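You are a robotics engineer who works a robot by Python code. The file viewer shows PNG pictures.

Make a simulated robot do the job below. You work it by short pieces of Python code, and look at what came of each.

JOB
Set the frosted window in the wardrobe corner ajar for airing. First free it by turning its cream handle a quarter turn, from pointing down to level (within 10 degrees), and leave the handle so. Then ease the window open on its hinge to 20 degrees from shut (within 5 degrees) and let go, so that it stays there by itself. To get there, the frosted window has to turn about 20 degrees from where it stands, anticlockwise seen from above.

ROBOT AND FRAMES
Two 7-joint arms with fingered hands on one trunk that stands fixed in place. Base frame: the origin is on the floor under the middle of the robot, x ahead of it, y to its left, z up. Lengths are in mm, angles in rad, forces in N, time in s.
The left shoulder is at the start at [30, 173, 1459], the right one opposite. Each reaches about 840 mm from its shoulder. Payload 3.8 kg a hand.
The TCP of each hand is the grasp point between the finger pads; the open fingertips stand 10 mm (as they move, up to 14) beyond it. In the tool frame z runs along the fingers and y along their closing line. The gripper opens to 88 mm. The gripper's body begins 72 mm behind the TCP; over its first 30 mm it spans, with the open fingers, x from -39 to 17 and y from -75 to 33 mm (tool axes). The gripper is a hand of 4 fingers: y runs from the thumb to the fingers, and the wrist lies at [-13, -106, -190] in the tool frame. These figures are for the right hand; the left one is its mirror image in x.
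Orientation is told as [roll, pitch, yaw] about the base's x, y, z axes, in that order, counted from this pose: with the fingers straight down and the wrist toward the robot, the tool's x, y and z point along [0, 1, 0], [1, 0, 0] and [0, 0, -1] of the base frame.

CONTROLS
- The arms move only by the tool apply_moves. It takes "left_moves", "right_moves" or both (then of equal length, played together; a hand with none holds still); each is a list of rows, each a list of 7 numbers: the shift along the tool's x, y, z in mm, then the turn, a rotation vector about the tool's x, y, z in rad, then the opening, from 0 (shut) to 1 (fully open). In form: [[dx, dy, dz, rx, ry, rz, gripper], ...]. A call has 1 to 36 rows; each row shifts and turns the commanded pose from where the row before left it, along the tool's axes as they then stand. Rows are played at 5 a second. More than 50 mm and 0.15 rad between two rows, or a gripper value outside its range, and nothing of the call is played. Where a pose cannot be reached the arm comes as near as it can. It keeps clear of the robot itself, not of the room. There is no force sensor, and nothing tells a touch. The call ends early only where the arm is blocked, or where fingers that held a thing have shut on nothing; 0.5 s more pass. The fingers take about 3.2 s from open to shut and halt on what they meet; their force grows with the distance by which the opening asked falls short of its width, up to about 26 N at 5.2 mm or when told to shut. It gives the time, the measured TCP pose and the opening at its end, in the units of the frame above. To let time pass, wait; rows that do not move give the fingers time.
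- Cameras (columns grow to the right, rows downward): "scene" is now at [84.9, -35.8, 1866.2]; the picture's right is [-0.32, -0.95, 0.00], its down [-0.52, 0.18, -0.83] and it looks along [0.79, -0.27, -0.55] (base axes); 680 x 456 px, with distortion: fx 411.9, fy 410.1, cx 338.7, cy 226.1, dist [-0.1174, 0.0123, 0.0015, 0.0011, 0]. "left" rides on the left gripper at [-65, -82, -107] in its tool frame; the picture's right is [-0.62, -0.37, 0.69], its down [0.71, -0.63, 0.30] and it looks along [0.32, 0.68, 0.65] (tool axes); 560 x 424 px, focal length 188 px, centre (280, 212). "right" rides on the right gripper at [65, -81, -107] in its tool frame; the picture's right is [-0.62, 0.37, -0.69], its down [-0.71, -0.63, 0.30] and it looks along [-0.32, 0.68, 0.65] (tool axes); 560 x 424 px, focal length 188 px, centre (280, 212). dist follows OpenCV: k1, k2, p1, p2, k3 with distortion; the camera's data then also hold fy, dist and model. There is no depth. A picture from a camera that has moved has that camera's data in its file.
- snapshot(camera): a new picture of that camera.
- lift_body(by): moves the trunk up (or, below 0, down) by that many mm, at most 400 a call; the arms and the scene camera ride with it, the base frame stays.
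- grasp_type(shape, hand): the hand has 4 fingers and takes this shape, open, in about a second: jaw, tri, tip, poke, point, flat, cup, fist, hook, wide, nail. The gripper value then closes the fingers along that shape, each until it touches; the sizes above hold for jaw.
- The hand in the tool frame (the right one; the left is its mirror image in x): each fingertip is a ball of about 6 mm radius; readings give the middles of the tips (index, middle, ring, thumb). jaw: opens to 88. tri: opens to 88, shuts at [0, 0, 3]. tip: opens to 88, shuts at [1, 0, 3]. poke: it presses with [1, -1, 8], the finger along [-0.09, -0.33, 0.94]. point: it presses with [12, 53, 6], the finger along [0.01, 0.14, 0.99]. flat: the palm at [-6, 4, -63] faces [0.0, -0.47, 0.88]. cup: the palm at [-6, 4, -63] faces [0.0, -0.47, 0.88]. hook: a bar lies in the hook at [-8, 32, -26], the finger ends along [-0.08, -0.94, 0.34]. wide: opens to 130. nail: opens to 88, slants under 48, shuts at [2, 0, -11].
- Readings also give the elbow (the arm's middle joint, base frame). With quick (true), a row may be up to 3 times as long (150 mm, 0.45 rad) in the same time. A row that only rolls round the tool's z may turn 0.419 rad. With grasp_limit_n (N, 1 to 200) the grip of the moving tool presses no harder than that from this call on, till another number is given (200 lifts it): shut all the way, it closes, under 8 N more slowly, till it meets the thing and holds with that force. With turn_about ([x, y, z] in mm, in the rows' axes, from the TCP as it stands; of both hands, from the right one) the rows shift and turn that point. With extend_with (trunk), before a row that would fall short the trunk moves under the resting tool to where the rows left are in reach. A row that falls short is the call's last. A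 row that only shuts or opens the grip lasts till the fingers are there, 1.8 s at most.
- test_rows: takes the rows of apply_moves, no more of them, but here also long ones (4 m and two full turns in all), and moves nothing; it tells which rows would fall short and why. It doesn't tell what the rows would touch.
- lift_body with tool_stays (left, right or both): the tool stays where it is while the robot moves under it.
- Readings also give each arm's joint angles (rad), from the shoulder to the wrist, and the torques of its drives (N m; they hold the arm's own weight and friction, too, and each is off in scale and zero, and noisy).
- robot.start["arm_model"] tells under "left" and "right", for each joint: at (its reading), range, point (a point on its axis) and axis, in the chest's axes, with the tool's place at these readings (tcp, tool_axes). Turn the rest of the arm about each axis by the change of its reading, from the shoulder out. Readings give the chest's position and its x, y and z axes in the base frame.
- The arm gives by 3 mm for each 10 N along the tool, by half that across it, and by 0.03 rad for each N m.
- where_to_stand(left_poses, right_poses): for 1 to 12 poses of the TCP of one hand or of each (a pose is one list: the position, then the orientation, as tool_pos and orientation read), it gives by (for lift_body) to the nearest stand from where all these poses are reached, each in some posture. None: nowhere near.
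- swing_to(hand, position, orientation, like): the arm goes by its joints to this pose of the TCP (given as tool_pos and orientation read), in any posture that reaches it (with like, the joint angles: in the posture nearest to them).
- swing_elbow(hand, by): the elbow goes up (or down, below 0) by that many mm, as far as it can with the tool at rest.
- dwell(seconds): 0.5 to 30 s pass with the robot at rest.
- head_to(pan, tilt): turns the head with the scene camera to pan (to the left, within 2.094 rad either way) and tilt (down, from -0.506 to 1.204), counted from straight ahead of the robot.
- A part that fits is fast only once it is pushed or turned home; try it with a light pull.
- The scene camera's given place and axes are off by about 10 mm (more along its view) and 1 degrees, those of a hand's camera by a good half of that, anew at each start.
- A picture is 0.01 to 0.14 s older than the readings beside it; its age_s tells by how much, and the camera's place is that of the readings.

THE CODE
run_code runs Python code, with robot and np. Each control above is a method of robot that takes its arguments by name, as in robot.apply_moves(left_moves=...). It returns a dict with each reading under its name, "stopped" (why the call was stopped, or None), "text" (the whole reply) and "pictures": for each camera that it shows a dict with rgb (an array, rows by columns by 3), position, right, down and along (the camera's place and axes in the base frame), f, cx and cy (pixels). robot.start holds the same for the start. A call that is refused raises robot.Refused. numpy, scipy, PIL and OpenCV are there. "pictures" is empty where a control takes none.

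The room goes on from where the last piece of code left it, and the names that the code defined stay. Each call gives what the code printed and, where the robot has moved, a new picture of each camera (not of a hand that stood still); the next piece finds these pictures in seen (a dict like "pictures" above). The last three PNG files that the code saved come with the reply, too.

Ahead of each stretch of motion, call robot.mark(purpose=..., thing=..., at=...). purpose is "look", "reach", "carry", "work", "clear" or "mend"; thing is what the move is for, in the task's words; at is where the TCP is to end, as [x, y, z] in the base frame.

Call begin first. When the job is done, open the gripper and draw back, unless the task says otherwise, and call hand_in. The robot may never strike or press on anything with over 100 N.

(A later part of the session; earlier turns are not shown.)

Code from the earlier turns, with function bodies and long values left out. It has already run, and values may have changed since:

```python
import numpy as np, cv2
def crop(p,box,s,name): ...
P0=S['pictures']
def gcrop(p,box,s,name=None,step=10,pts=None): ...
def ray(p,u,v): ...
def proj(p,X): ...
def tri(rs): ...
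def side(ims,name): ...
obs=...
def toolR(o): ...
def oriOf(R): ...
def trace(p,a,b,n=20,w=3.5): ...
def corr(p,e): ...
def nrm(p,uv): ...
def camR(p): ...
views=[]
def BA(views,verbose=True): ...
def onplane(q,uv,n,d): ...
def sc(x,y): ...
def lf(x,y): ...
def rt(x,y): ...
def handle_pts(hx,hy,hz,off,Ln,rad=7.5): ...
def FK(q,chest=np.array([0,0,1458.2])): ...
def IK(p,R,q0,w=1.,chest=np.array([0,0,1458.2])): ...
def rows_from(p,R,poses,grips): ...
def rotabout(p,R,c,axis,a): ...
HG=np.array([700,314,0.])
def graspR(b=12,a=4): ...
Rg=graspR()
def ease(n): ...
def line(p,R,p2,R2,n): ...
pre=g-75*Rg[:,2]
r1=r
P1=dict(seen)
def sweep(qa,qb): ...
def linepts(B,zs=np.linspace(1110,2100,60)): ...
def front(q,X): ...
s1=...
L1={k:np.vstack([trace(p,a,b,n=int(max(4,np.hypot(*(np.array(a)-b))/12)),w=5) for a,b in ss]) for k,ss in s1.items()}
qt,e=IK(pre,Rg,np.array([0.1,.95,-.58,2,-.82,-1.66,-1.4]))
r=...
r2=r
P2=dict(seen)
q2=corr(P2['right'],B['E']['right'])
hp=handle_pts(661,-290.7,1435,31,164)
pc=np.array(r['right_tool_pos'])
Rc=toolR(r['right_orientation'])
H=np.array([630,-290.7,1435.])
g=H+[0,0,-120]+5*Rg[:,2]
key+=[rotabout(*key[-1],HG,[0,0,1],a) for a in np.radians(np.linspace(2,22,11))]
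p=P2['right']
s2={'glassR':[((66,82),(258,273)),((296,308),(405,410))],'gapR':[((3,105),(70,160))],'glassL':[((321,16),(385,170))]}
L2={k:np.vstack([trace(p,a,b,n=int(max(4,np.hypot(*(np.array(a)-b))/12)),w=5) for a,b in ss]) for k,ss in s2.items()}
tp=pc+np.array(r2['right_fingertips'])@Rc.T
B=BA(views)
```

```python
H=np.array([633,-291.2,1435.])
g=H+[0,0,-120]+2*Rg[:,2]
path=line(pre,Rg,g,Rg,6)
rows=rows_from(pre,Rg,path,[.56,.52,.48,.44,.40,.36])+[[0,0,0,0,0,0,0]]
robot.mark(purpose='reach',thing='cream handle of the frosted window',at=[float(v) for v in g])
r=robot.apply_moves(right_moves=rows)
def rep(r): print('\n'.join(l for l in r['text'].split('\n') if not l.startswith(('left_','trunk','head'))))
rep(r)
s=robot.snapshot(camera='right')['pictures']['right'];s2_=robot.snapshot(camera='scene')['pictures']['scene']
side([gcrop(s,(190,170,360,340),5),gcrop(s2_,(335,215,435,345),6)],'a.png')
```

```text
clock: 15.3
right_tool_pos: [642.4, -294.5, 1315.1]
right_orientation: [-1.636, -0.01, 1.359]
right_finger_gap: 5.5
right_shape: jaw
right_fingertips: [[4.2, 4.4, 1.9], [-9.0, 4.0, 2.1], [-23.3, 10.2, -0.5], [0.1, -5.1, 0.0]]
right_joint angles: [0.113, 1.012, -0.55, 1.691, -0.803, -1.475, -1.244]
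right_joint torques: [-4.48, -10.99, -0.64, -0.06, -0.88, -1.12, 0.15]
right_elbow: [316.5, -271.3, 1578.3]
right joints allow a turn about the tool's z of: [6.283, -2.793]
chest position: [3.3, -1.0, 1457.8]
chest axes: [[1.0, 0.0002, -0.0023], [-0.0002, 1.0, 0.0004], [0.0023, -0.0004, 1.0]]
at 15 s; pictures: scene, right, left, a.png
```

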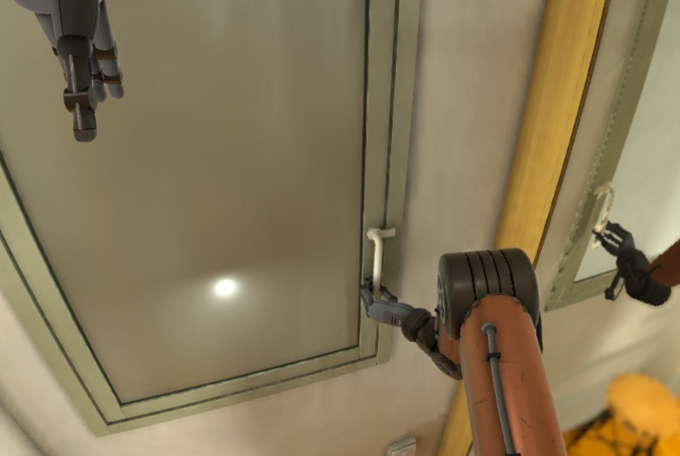

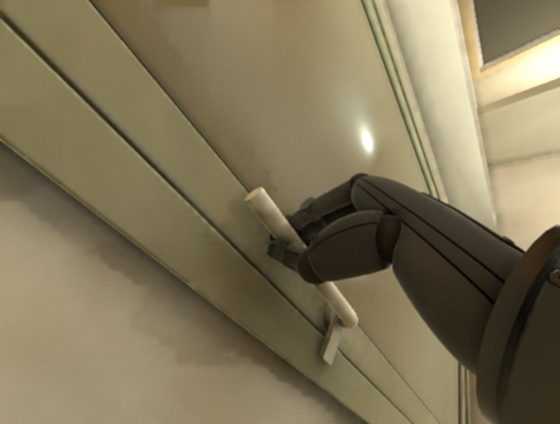

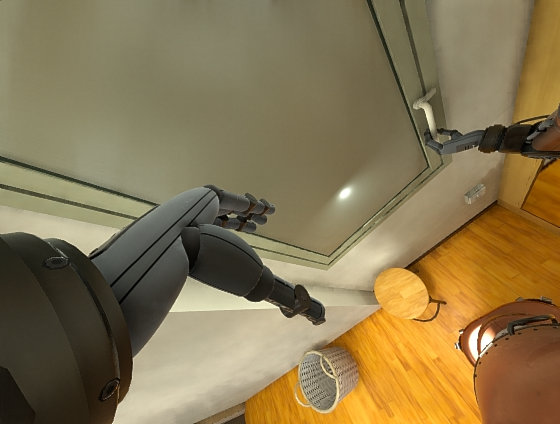

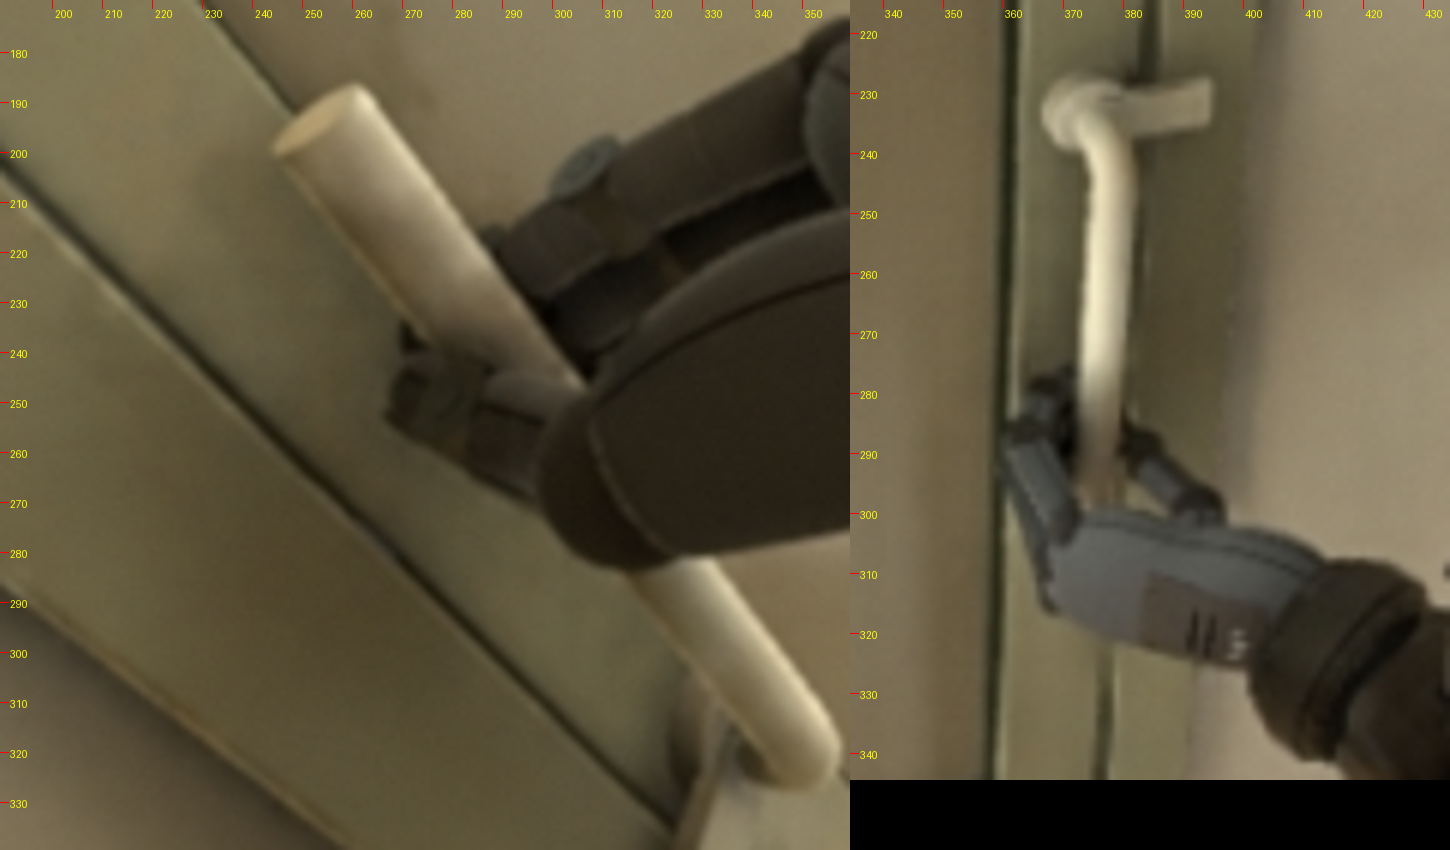

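```python
r3=r;P3=dict(seen)
g2=H+[0,0,-120]+7*Rg[:,2]-1*Rg[:,1]
angs=np.r_[1,3.5,7]
path=[rotabout(g+(g2-g)*(i+1)/3,Rg,H,[1,0,0],np.radians(a)) for i,a in enumerate(angs)]
path2=[rotabout(g2,Rg,H,[1,0,0],np.radians(7+83*s)) for s in ease(17)]
robot.mark(purpose='work',thing='cream handle of the frosted window',at=[float(v) for v in path2[-1][0]])
r=robot.apply_moves(right_moves=rows_from(g,Rg,path,0));cur=path[-1]
err=cur[1].T@(np.array(r['right_tool_pos'])-cur[0]);print(err,r['right_fingertips'],r['stopped'])
if r['stopped'] is None and abs(err[1])<6 and r['right_fingertips'][3][1]>-10:
    r=robot.apply_moves(right_moves=rows_from(*cur,path2,0));cur=path2[-1]
    print(cur[0],cur[1].T@(np.array(r['right_tool_pos'])-cur[0]))
rep(r)
```

```text
[ 0.836 -1.888  5.237] [[3.6, 4.4, 1.7], [-8.1, 2.6, 1.2], [-22.8, 7.7, -0.7], [0.4, -4.0, -0.7]] None
[ 639.623 -171.663 1432.566] [ 1.22  -1.744  7.024]
clock: 20.2
right_tool_pos: [646.2, -170.9, 1429.4]
right_orientation: [-0.014, -1.355, -0.055]
right_finger_gap: 0.8
right_shape: jaw
right_fingertips: [[3.9, 2.8, 1.7], [-6.5, 1.3, 1.3], [-24.2, 5.9, -0.7], [0.1, -3.7, 0.3]]
right_joint angles: [0.234, 0.885, 0.201, 1.916, -0.246, -1.625, -0.463]
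right_joint torques: [-4.75, -13.89, 3.56, -1.1, -0.42, -1.71, 0.03]
right_elbow: [297.3, -285.4, 1607.2]
right joints allow a turn about the tool's z of: [5.411, -5.061]
chest position: [2.6, 0.8, 1458.7]
chest axes: [[1.0, 0.0001, -0.0022], [-0.0001, 1.0, -0.0002], [0.0022, 0.0002, 1.0]]
at 20 s; pictures: scene, right
```

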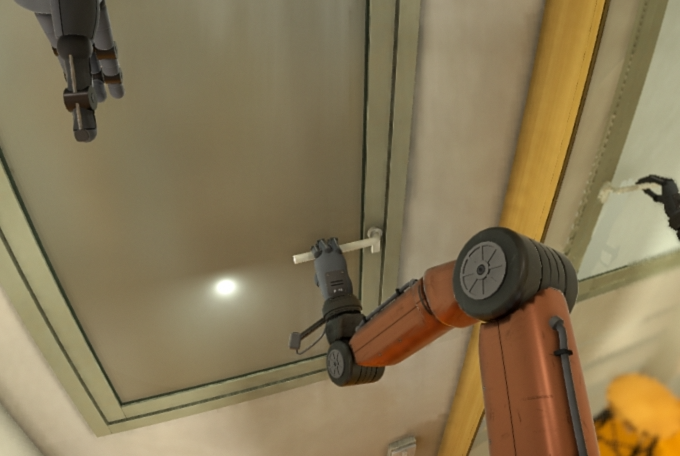

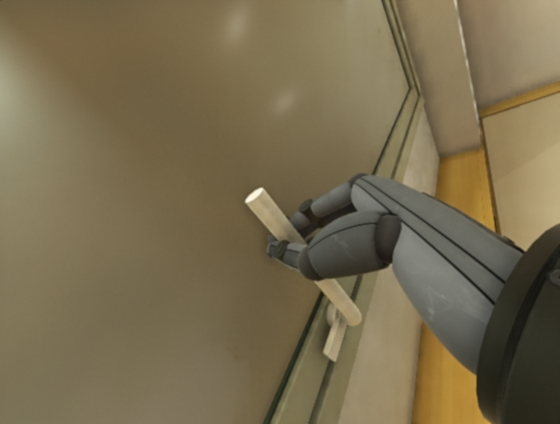

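```python
r4=r;P4=dict(seen);P4['left']=robot.snapshot(camera='left')['pictures']['left']
Q4={c:corr(P4[c],B['E'][c]) for c in P4}
def lever_pts(ang,th=0,HG=HG,x=633):
    h=np.array([x,H[1],H[2]]);X=[h+s*np.array([0,np.sin(np.radians(ang)),-np.cos(np.radians(ang))]) for s in np.linspace(0,166,9)]
    return np.array([rotabout(p,np.eye(3),HG,[0,0,1],np.radians(th))[0] for p in X])
lp=lever_pts(90)
side([gcrop(Q4['scene'],(280,210,400,300),7,pts=proj(Q4['scene'],lp)),gcrop(Q4['left'],(360,80,460,170),7,pts=proj(Q4['left'],lp))],'a.png')
gcrop(Q4['right'],(220,170,390,370),5,'b.png',pts=proj(Q4['right'],front(Q4['right'],np.vstack([lp,linepts(B)]))))
```

```text
at 20 s; pictures: a.png, b.png
```

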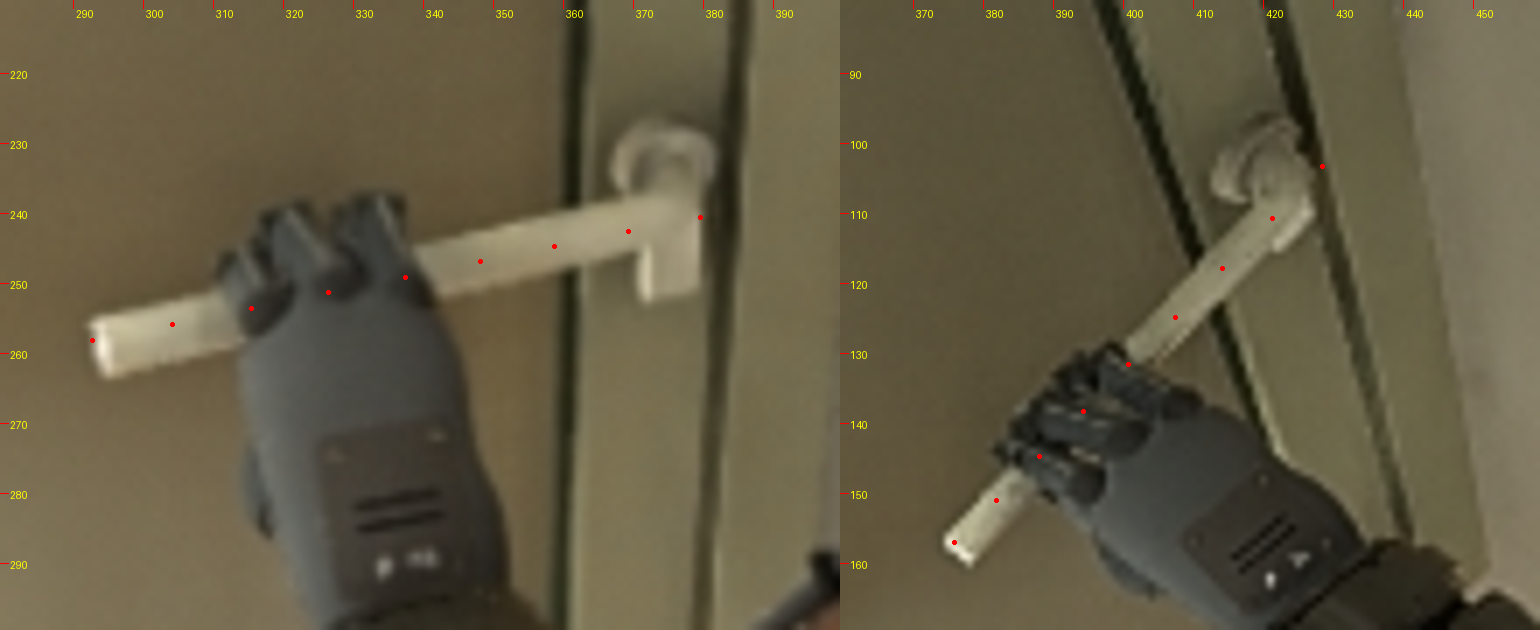

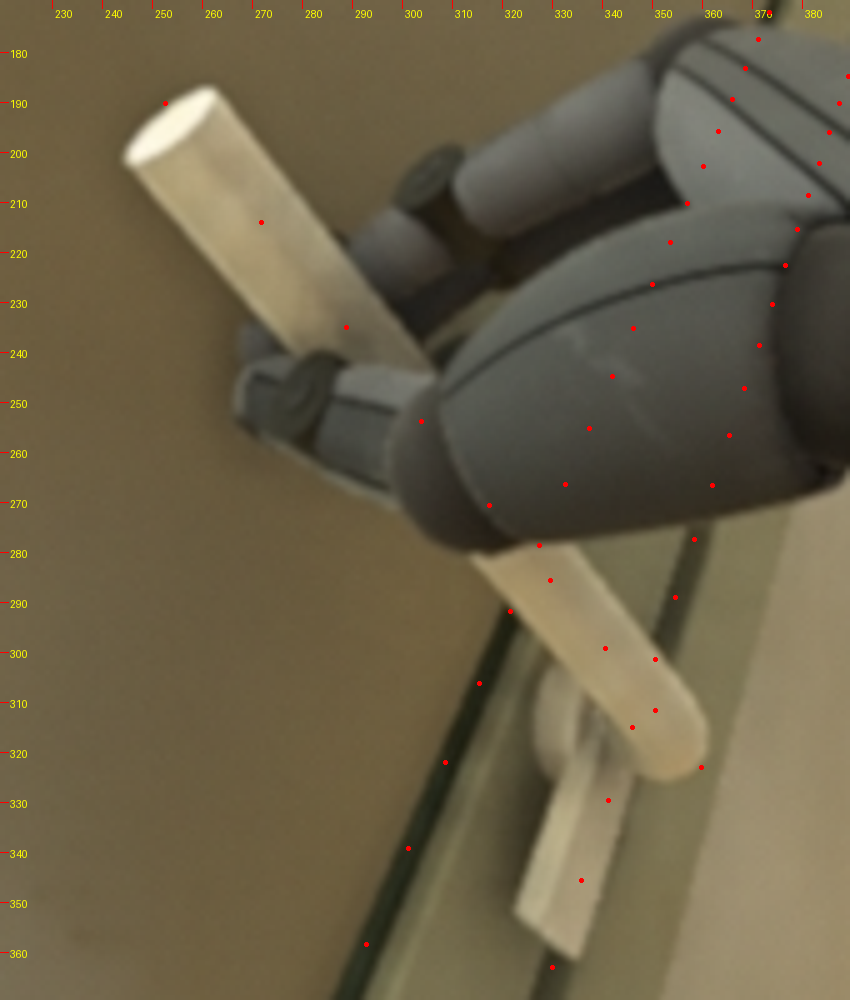

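```python
pcur,Rt=cur
Lv=np.array([633.5,-171.5,1433.])
g3=Lv-7*Rt[:,2]
path=[(pcur,Rt)]+line(pcur,Rt,g3,Rt,3)+[(g3,Rt)]
robot.mark(purpose='work',thing='cream handle of the frosted window',at=[float(v) for v in g3])
r=robot.apply_moves(right_moves=rows_from(pcur,Rt,path,[.23,.23,.23,.23,.05]));cur=path[-1]
print(cur[0],cur[1].T@(np.array(r['right_tool_pos'])-cur[0]));rep(r)
def snaps():
    return {c:corr(robot.snapshot(camera=c)['pictures'][c],B['E'][c]) for c in('scene','left','right')}
Q5=snaps()
side([gcrop(Q5['scene'],(280,210,400,300),7,pts=proj(Q5['scene'],lp)),gcrop(Q5['right'],(200,170,370,370),4,pts=proj(Q5['right'],lp))],'a.png')
```

```text
[ 626.67  -171.022 1434.455] [ 0.523 -0.055  0.005]
clock: 23.4
right_tool_pos: [626.7, -170.5, 1434.4]
right_orientation: [-0.001, -1.364, -0.072]
right_finger_gap: 8.1
right_shape: jaw
right_fingertips: [[3.5, 5.8, 1.8], [-8.5, 4.5, 1.3], [-23.0, 2.5, -0.8], [-0.5, 0.7, -1.8]]
right_joint angles: [0.236, 0.857, 0.204, 1.99, -0.241, -1.674, -0.473]
right_joint torques: [-4.52, -11.74, 3.39, -2.74, -0.16, -0.05, -0.01]
right_elbow: [292.2, -287.0, 1612.3]
right joints allow a turn about the tool's z of: [5.411, -5.061]
chest position: [-1.5, -0.9, 1458.1]
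chest axes: [[1.0, -0.0001, 0.0005], [0.0001, 1.0, 0.0001], [-0.0005, -0.0001, 1.0]]
at 23 s; pictures: scene, right, left, a.png
```

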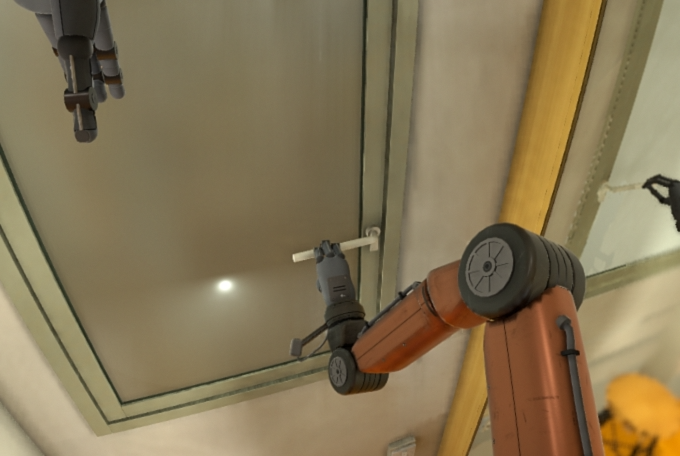

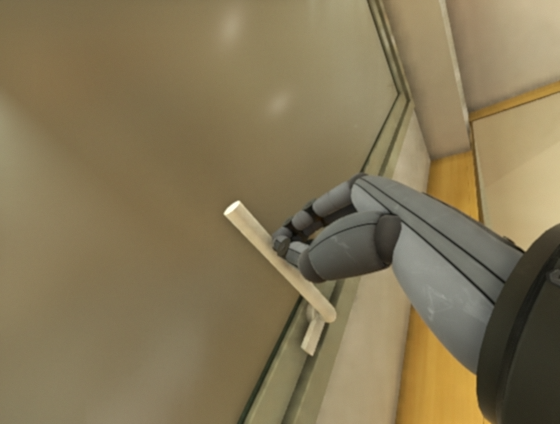

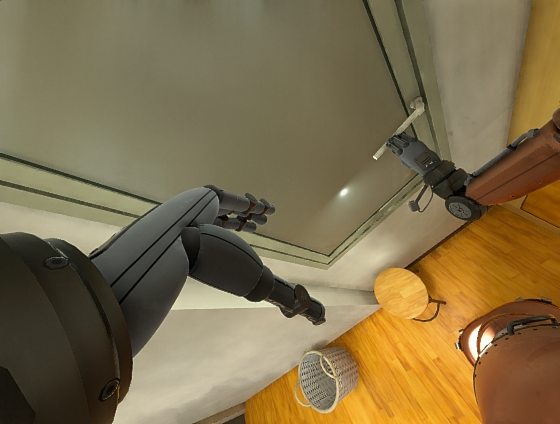

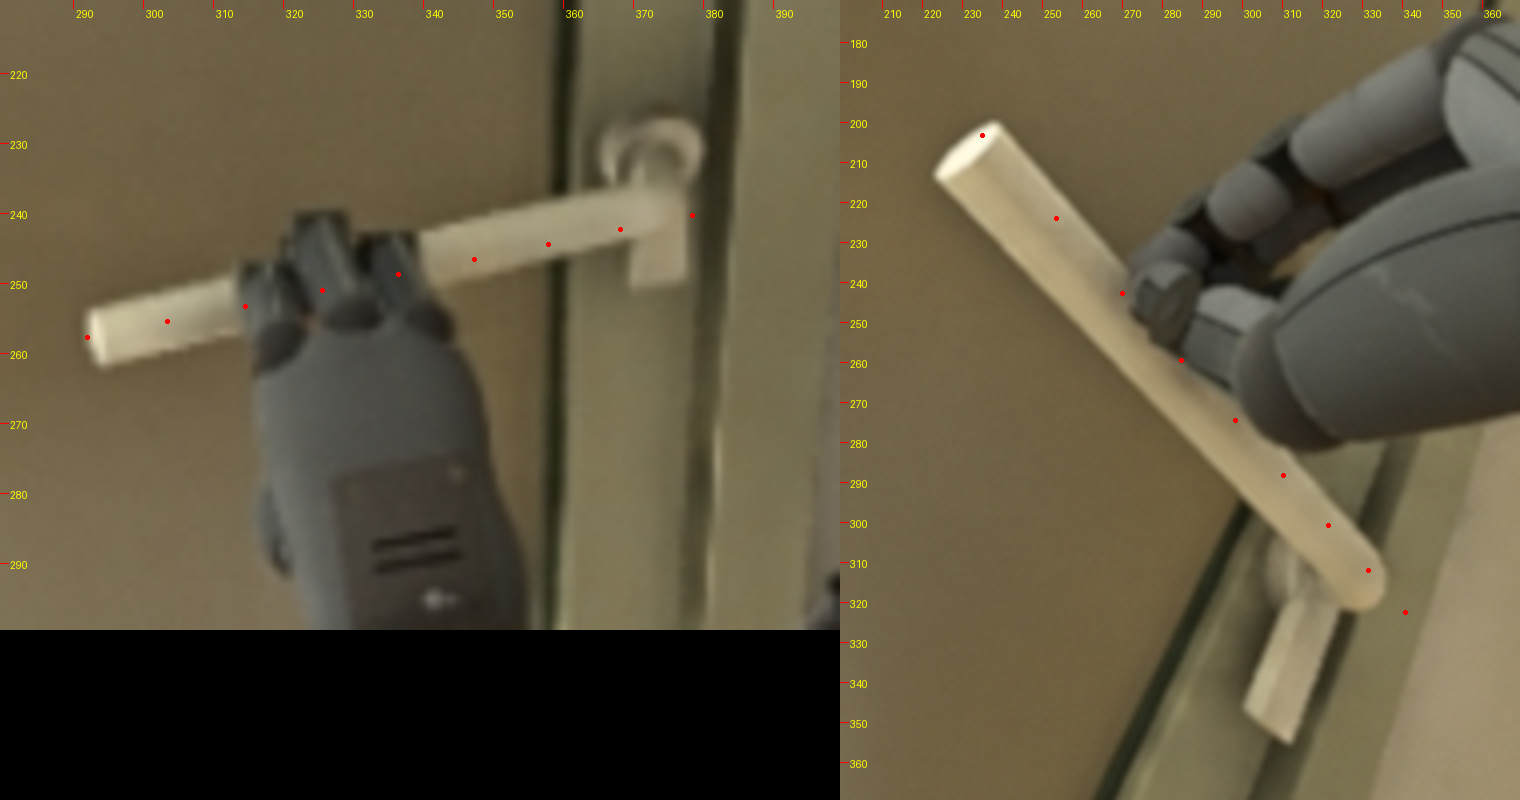

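```python
r5=r
X,e=tri([ray(Q5['scene'],293.3,257.7),ray(Q5['right'],231.3,207.3)]);print(X,e)
X4,e=tri([ray(Q4['scene'],293.9,259),ray(Q4['right'],253.7,194.5)]);print(X4,e)
pc=np.array(r['right_tool_pos']);Rc=toolR(r['right_orientation'])
print(pc+np.array(r['right_fingertips'])@Rc.T)
print(robot.snapshot(camera='right')['text'])
```

```text
[ 636.195 -127.011 1432.386] [1.0, 1.0]
[ 632.233 -127.215 1433.168] [0.2, 0.2]
[[ 629.9   -167.224 1439.706]
 [ 628.271 -179.137 1438.539]
 [ 624.754 -193.419 1437.016]
 [ 625.05  -170.88  1435.455]]
taken
at 23 s; pictures: none, as the robot has not moved
```

```python
HG=np.array([690,312,0.])
gp=np.array([617.5,-171,1428.])
def at(th): return rotabout(gp,Rt,HG,[0,0,1],np.radians(th))
path=[at(.7)]+[at(.7+15.3*s) for s in ease(18)]
robot.mark(purpose='work',thing='frosted window',at=[float(v) for v in at(20)[0]])
r=robot.apply_moves(right_moves=rows_from(*cur,path,.05));cur=path[-1]
print(cur[0],cur[1].T@(np.array(r['right_tool_pos'])-cur[0]));rep(r)
Q6=snaps();lp=lever_pts(89,16,HG)
side([gcrop(Q6['scene'],(240,140,400,260),5,pts=proj(Q6['scene'],lp)),gcrop(Q6['right'],(200,170,370,370),4,pts=proj(Q6['right'],lp))],'a.png')
```

```text
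[ 753.441 -172.273 1428.   ] [-2.874 -0.229 -3.964]
clock: 27.7
right_tool_pos: [750.2, -175.9, 1428.6]
right_orientation: [-0.02, -1.356, 0.223]
right_finger_gap: 3.8
right_shape: jaw
right_fingertips: [[5.8, 7.5, 4.3], [-9.0, 9.7, 3.6], [-23.0, 8.4, 0.0], [-0.4, -9.5, 3.1]]
right_joint angles: [0.239, 1.07, 0.133, 1.33, -0.567, -1.206, -0.084]
right_joint torques: [-8.29, -14.36, 4.48, -3.53, -0.44, -0.39, 0.09]
right_elbow: [322.7, -278.5, 1552.9]
right joints allow a turn about the tool's z of: [6.109, -6.283]
chest position: [-0.4, -0.6, 1459.3]
chest axes: [[1.0, -0.0001, 0.0004], [0.0001, 1.0, 0.0007], [-0.0004, -0.0007, 1.0]]
at 28 s; pictures: scene, right, a.png
```

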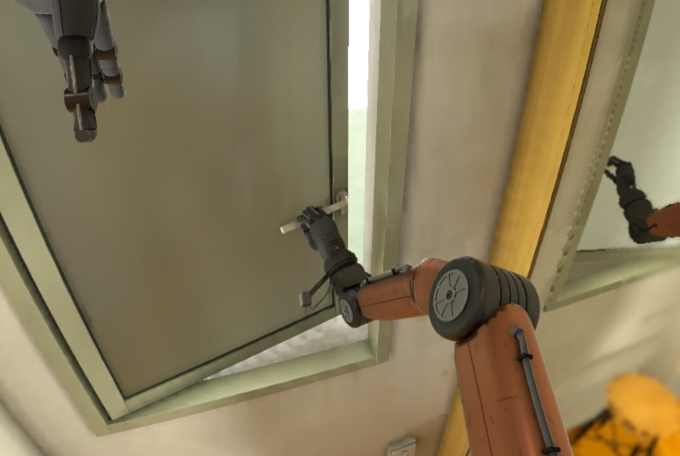

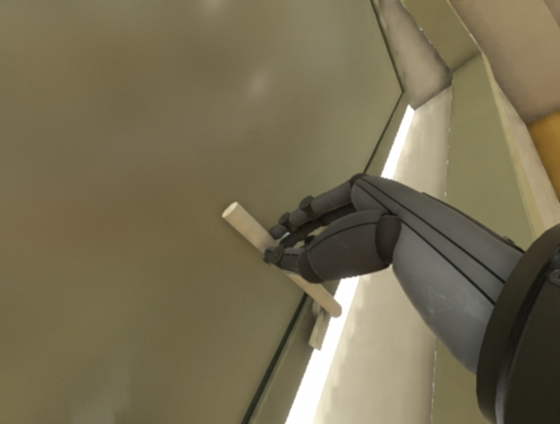

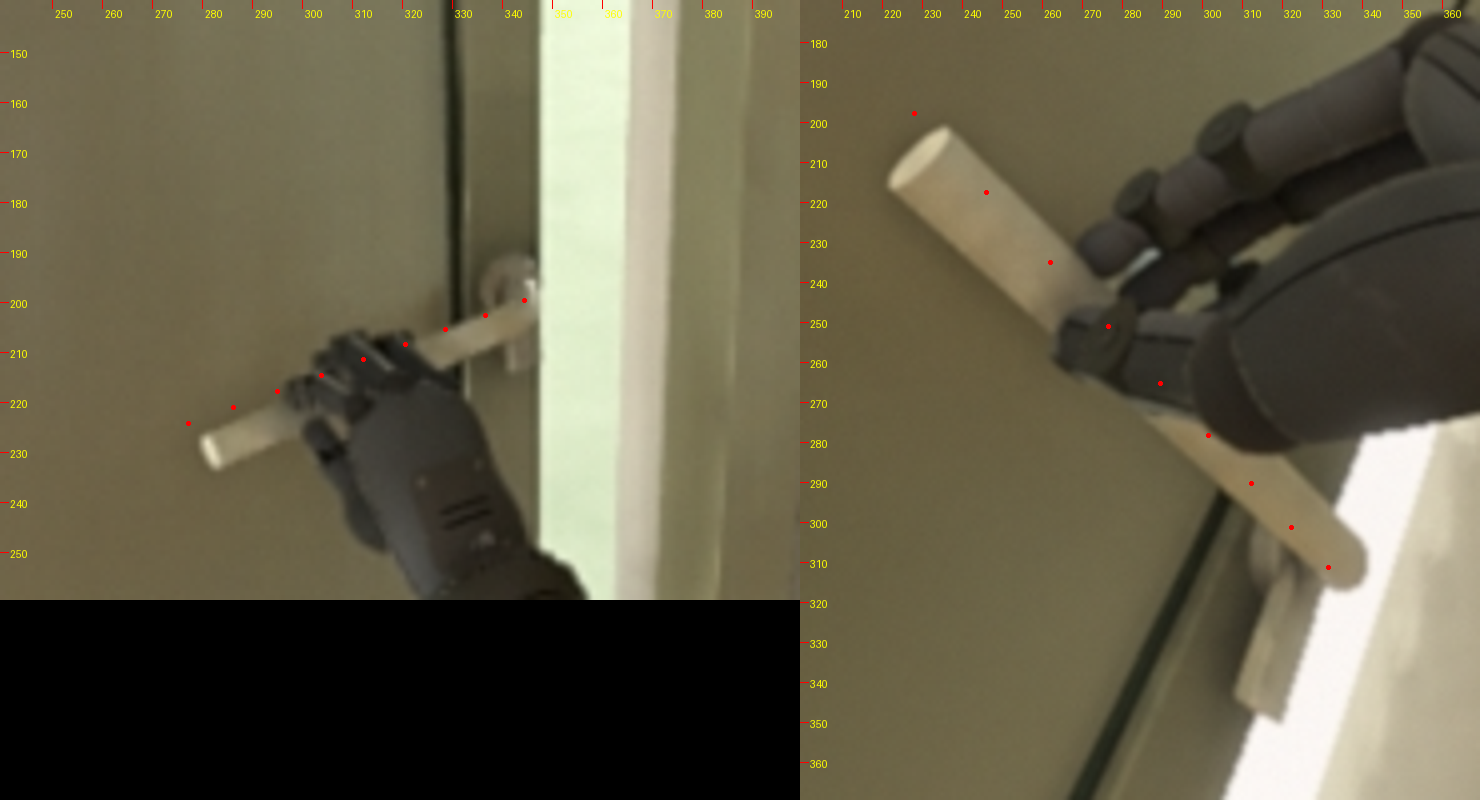

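```python
r6=r
X,e=tri([ray(Q6['scene'],281.7,230),ray(Q6['right'],229.3,209)]);print('tip',X,e,np.degrees(np.arcsin((X[2]-1435)/165)))
def sash_angle(q,a,b):
    pts=trace(q,a,b,n=25,w=4)
    W=np.array([onplane(q,uv,[0,0,1],B['w'][8]) for uv in pts])
    k=np.polyfit(W[:,1],W[:,0],1); return np.degrees(np.arctan(-k[0])),k,np.std(np.polyval(k,W[:,1])-W[:,0]),pts
print(sash_angle(corr(P0['scene'],B['E']['scene']),(125,402.5),(353,346.2))[:3])
a=sash_angle(Q6['scene'],(130,397.5),(300,321));print(a[:3])
print('glassR',tri([ray(Q6['scene'],330.6,200),]+[(onplane(Q6['right'],(306,293),[1,0,0],820),np.array([0,0,1.]))]))
side([gcrop(Q6['scene'],(80,280,400,450),3,step=50,pts=a[3]),gcrop(Q6['left'],(260,60,480,290),3,step=50)],'a.png')
```

```text
tip [ 746.858 -130.67  1422.338] [0.0, 0.0] -4.401044193300732
(np.float64(0.012507674400527052), array([ -0.   , 669.565]), np.float64(0.33833366842591905))
(np.float64(14.61377322461482), array([ -0.261, 749.693]), np.float64(0.29562241827198826))
glassR (array([ 819.922, -257.212, 1429.388]), [0.3, 0.3])
at 28 s; pictures: a.png
```

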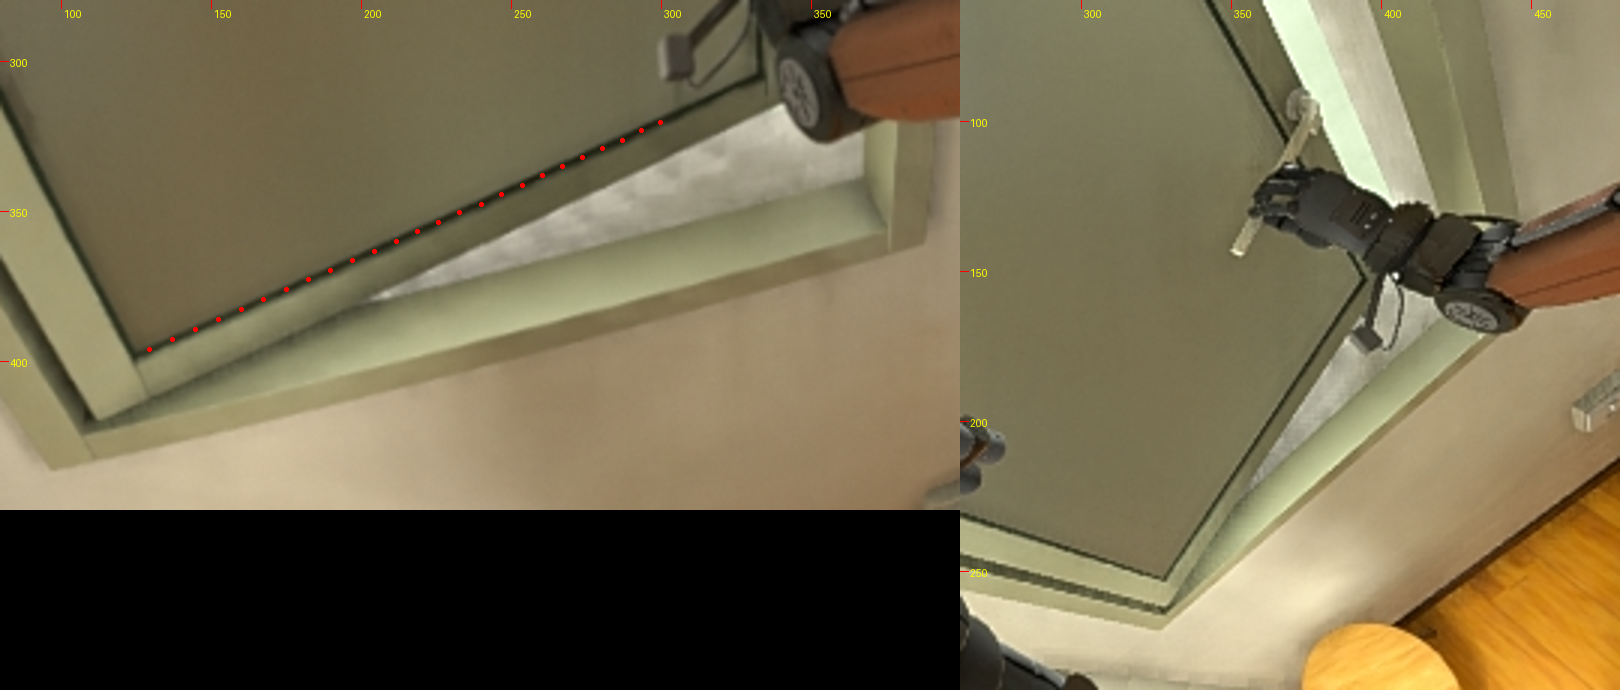

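```python
HG=np.array([712,315,0.])
path=[]
for s in ease(8):
    p_,R_=rotabout(*cur,HG,[0,0,1],np.radians(5.4*s));path.append((p_+[0,0,7*s],R_))
rows=rows_from(*cur,path,.05)
t=robot.test_rows(right_moves=rows)['text'];print(t)
if t.startswith('every row'):
    robot.mark(purpose='work',thing='frosted window',at=[float(v) for v in path[-1][0]])
    r=robot.apply_moves(right_moves=rows);cur=path[-1]
    print(cur[0],cur[1].T@(np.array(r['right_tool_pos'])-cur[0]));rep(r)
    Q7=snaps();lp=lever_pts(90,20,np.array([701,317,0.]))
    side([gcrop(Q7['scene'],(240,140,400,260),5,pts=proj(Q7['scene'],lp)),gcrop(Q7['right'],(200,170,370,370),4,pts=proj(Q7['right'],lp))],'a.png')
    def meas(q,th=20):
        E_=[rotabout(np.array([669.6,y,B['w'][8]]),np.eye(3),np.array([701,317,0.]),[0,0,1],np.radians(th))[0] for y in(250,-130)]
        uv=proj(q,np.array(E_));return sash_angle(q,uv[0],uv[1])
    for c in('scene','left'): a=meas(Q7[c]);print(c,a[:3],len(a[3]))
```

```text
every row is in reach
right fingertips at the last pose, as now bent (base frame): [[803.0, -160.0, 1443.0], [807.0, -174.0, 1444.0], [807.0, -188.0, 1445.0], [800.0, -167.0, 1427.0]]
[ 799.114 -166.211 1435.   ] [ 0.163 -6.55  -6.284]
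clock: 29.8
right_tool_pos: [791.9, -168.3, 1429.9]
right_orientation: [-0.004, -1.355, 0.292]
right_finger_gap: 5.0
right_shape: jaw
right_fingertips: [[5.0, 9.1, 3.1], [-9.0, 9.7, 3.6], [-23.0, 8.4, 0.0], [1.8, -3.2, 1.1]]
right_joint angles: [0.218, 1.199, 0.113, 1.005, -0.705, -1.056, 0.127]
right_joint torques: [-6.57, -15.07, 2.92, -4.2, 0.05, -0.48, 0.01]
right_elbow: [335.9, -259.5, 1517.7]
right joints allow a turn about the tool's z of: [3.316, -1.047]
chest position: [-0.2, 0.0, 1459.1]
chest axes: [[1.0, 0.0003, -0.0001], [-0.0003, 1.0, 0.0], [0.0001, 0.0, 1.0]]
stopped in row 7 (right hand): the held thing left the tool; the commanded pose is now the measured one
scene (np.float64(20.071896513542267), array([ -0.365, 780.574]), np.float64(0.4849288688107365)) 25
left (np.float64(19.82015149976196), array([ -0.36 , 781.291]), np.float64(0.7390565845989935)) 25
at 30 s; pictures: scene, right, a.png
```

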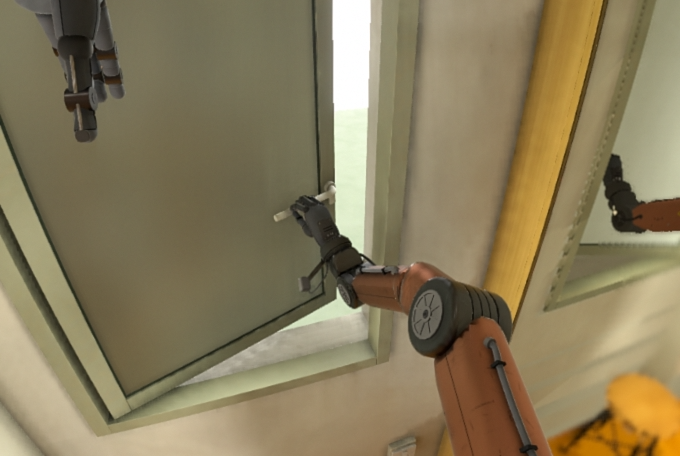

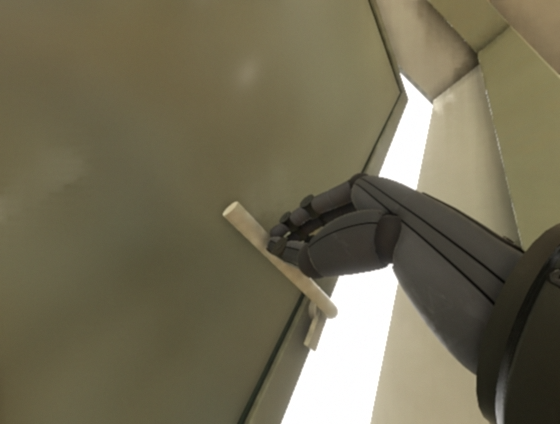

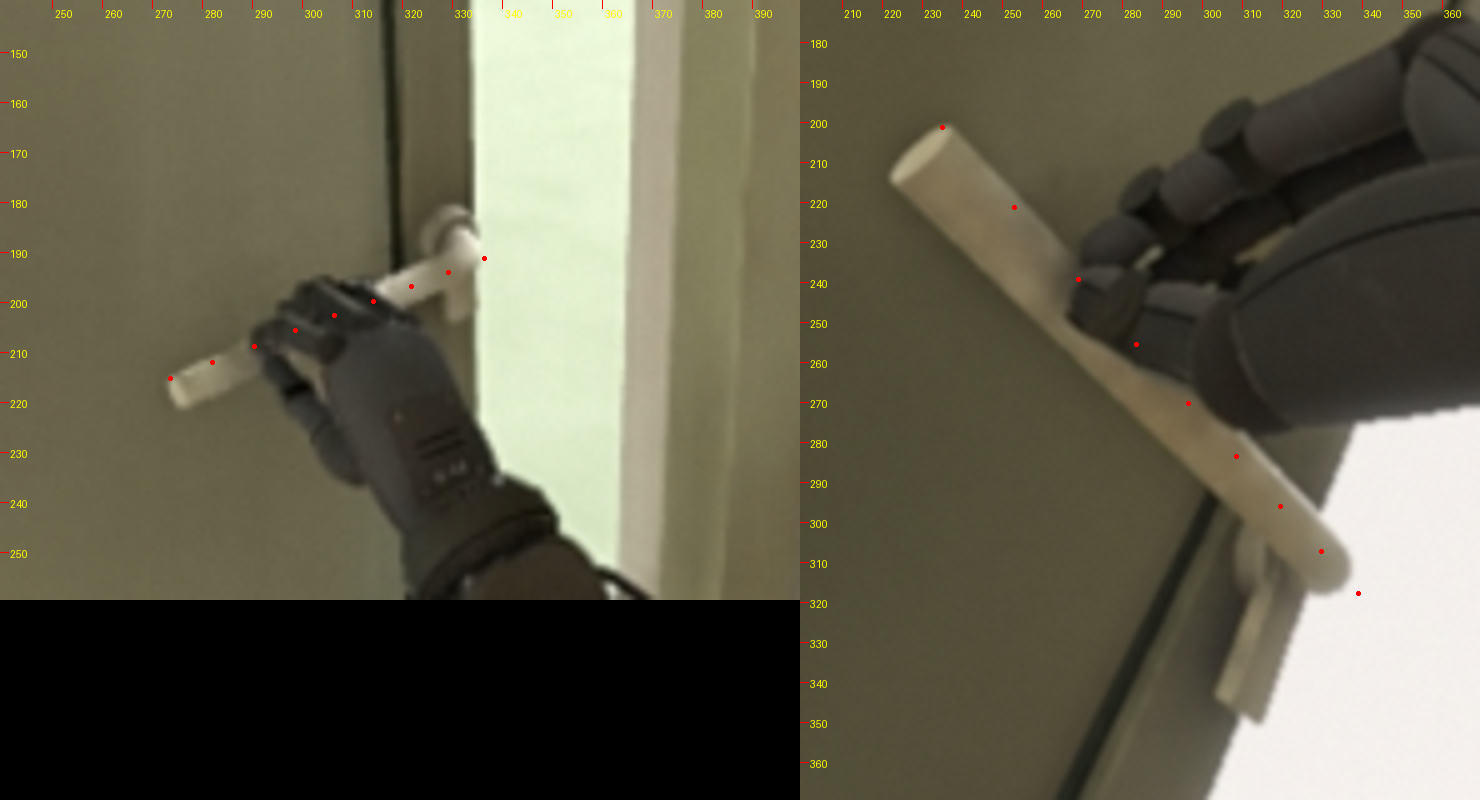

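```python
X,e=tri([ray(Q7['scene'],274.5,218),ray(Q7['right'],229.8,207.7)]);print('tip',X,e,np.degrees(np.arcsin((X[2]-1435)/165)))
pc=np.array(r['right_tool_pos']);Rc=toolR(r['right_orientation'])
end=np.array([570,-200,1435.])
path=line(pc,Rc,end,Rc,10)
rows=rows_from(pc,Rc,path,[.05,.05,.15,.28,.4,.52,.64,.76,.88,1])
t=robot.test_rows(right_moves=rows)['text'];print(t)
if t.startswith('every row'):
    robot.mark(purpose='clear',thing='cream handle of the frosted window',at=[float(v) for v in end])
    r=robot.apply_moves(right_moves=rows);cur=path[-1];rep(r)
    Q8=snaps()
    for c in('scene','left'): a=meas(Q8[c]);print(c,a[:3],len(a[3]))
    u=proj(Q8['right'],lp).mean(0).astype(int);v=proj(Q8['left'],lp).mean(0).astype(int)
    side([gcrop(Q8['scene'],(260,165,350,240),6,pts=proj(Q8['scene'],lp)),gcrop(Q8['right'],(u[0]-50,u[1]-50,u[0]+50,u[1]+50),5,pts=proj(Q8['right'],lp)),gcrop(Q8['left'],(v[0]-35,v[1]-40,v[0]+35,v[1]+40),6,pts=proj(Q8['left'],lp))],'a.png')
```

```text
tip [ 787.738 -122.628 1428.263] [0.4, 0.4] -2.340179938856155
every row is in reach
right fingertips at the last pose, as now bent (base frame): [[574.0, -195.0, 1445.0], [578.0, -208.0, 1445.0], [579.0, -223.0, 1446.0], [570.0, -199.0, 1434.0]]
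clock: 32.3
right_tool_pos: [571.3, -200.7, 1438.1]
right_orientation: [-0.002, -1.357, 0.291]
right_finger_gap: 87.0
right_shape: jaw
right_fingertips: [[5.6, 47.6, 3.5], [-9.1, 50.3, 2.7], [-22.8, 49.4, 1.1], [0.3, -50.2, 1.3]]
right_joint angles: [0.407, 0.698, 0.079, 2.11, -0.74, -1.6, -0.159]
right_joint torques: [-3.87, -10.93, 2.57, -2.38, -0.2, -0.71, -0.02]
right_elbow: [245.8, -335.1, 1640.3]
right joints allow a turn about the tool's z of: [6.283, -6.283]
chest position: [-0.3, -0.1, 1459.0]
chest axes: [[1.0, 0.0, -0.0001], [0.0, 1.0, 0.0], [0.0001, 0.0, 1.0]]
scene (np.float64(20.03174473060678), array([ -0.365, 780.493]), np.float64(0.3998647026562039)) 25
left (np.float64(19.744561119257167), array([ -0.359, 780.913]), np.float64(0.5059258377159308)) 25
at 32 s; pictures: scene, right, a.png
```

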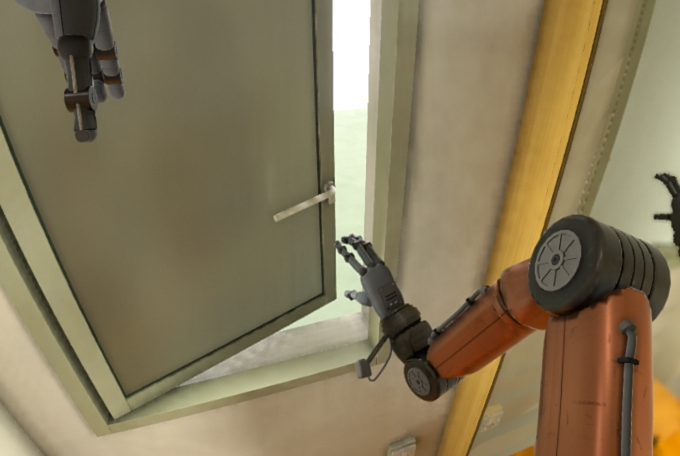

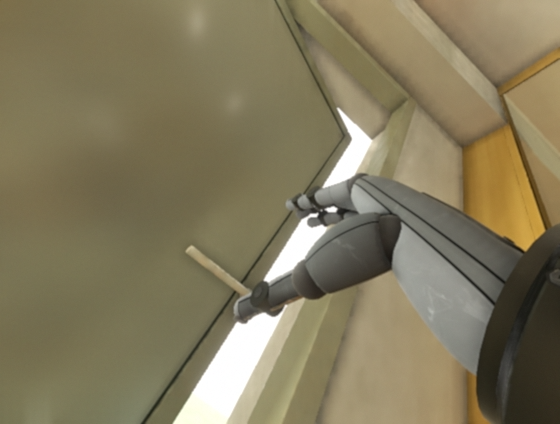

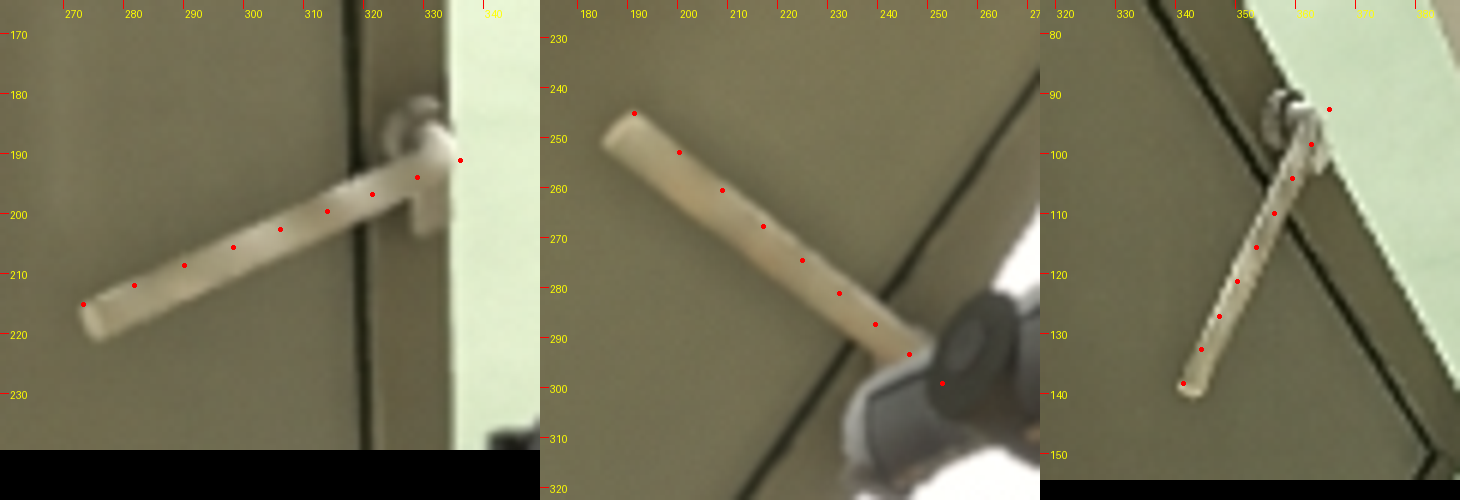

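Request:
hand_in()

```text
Handed in.
```

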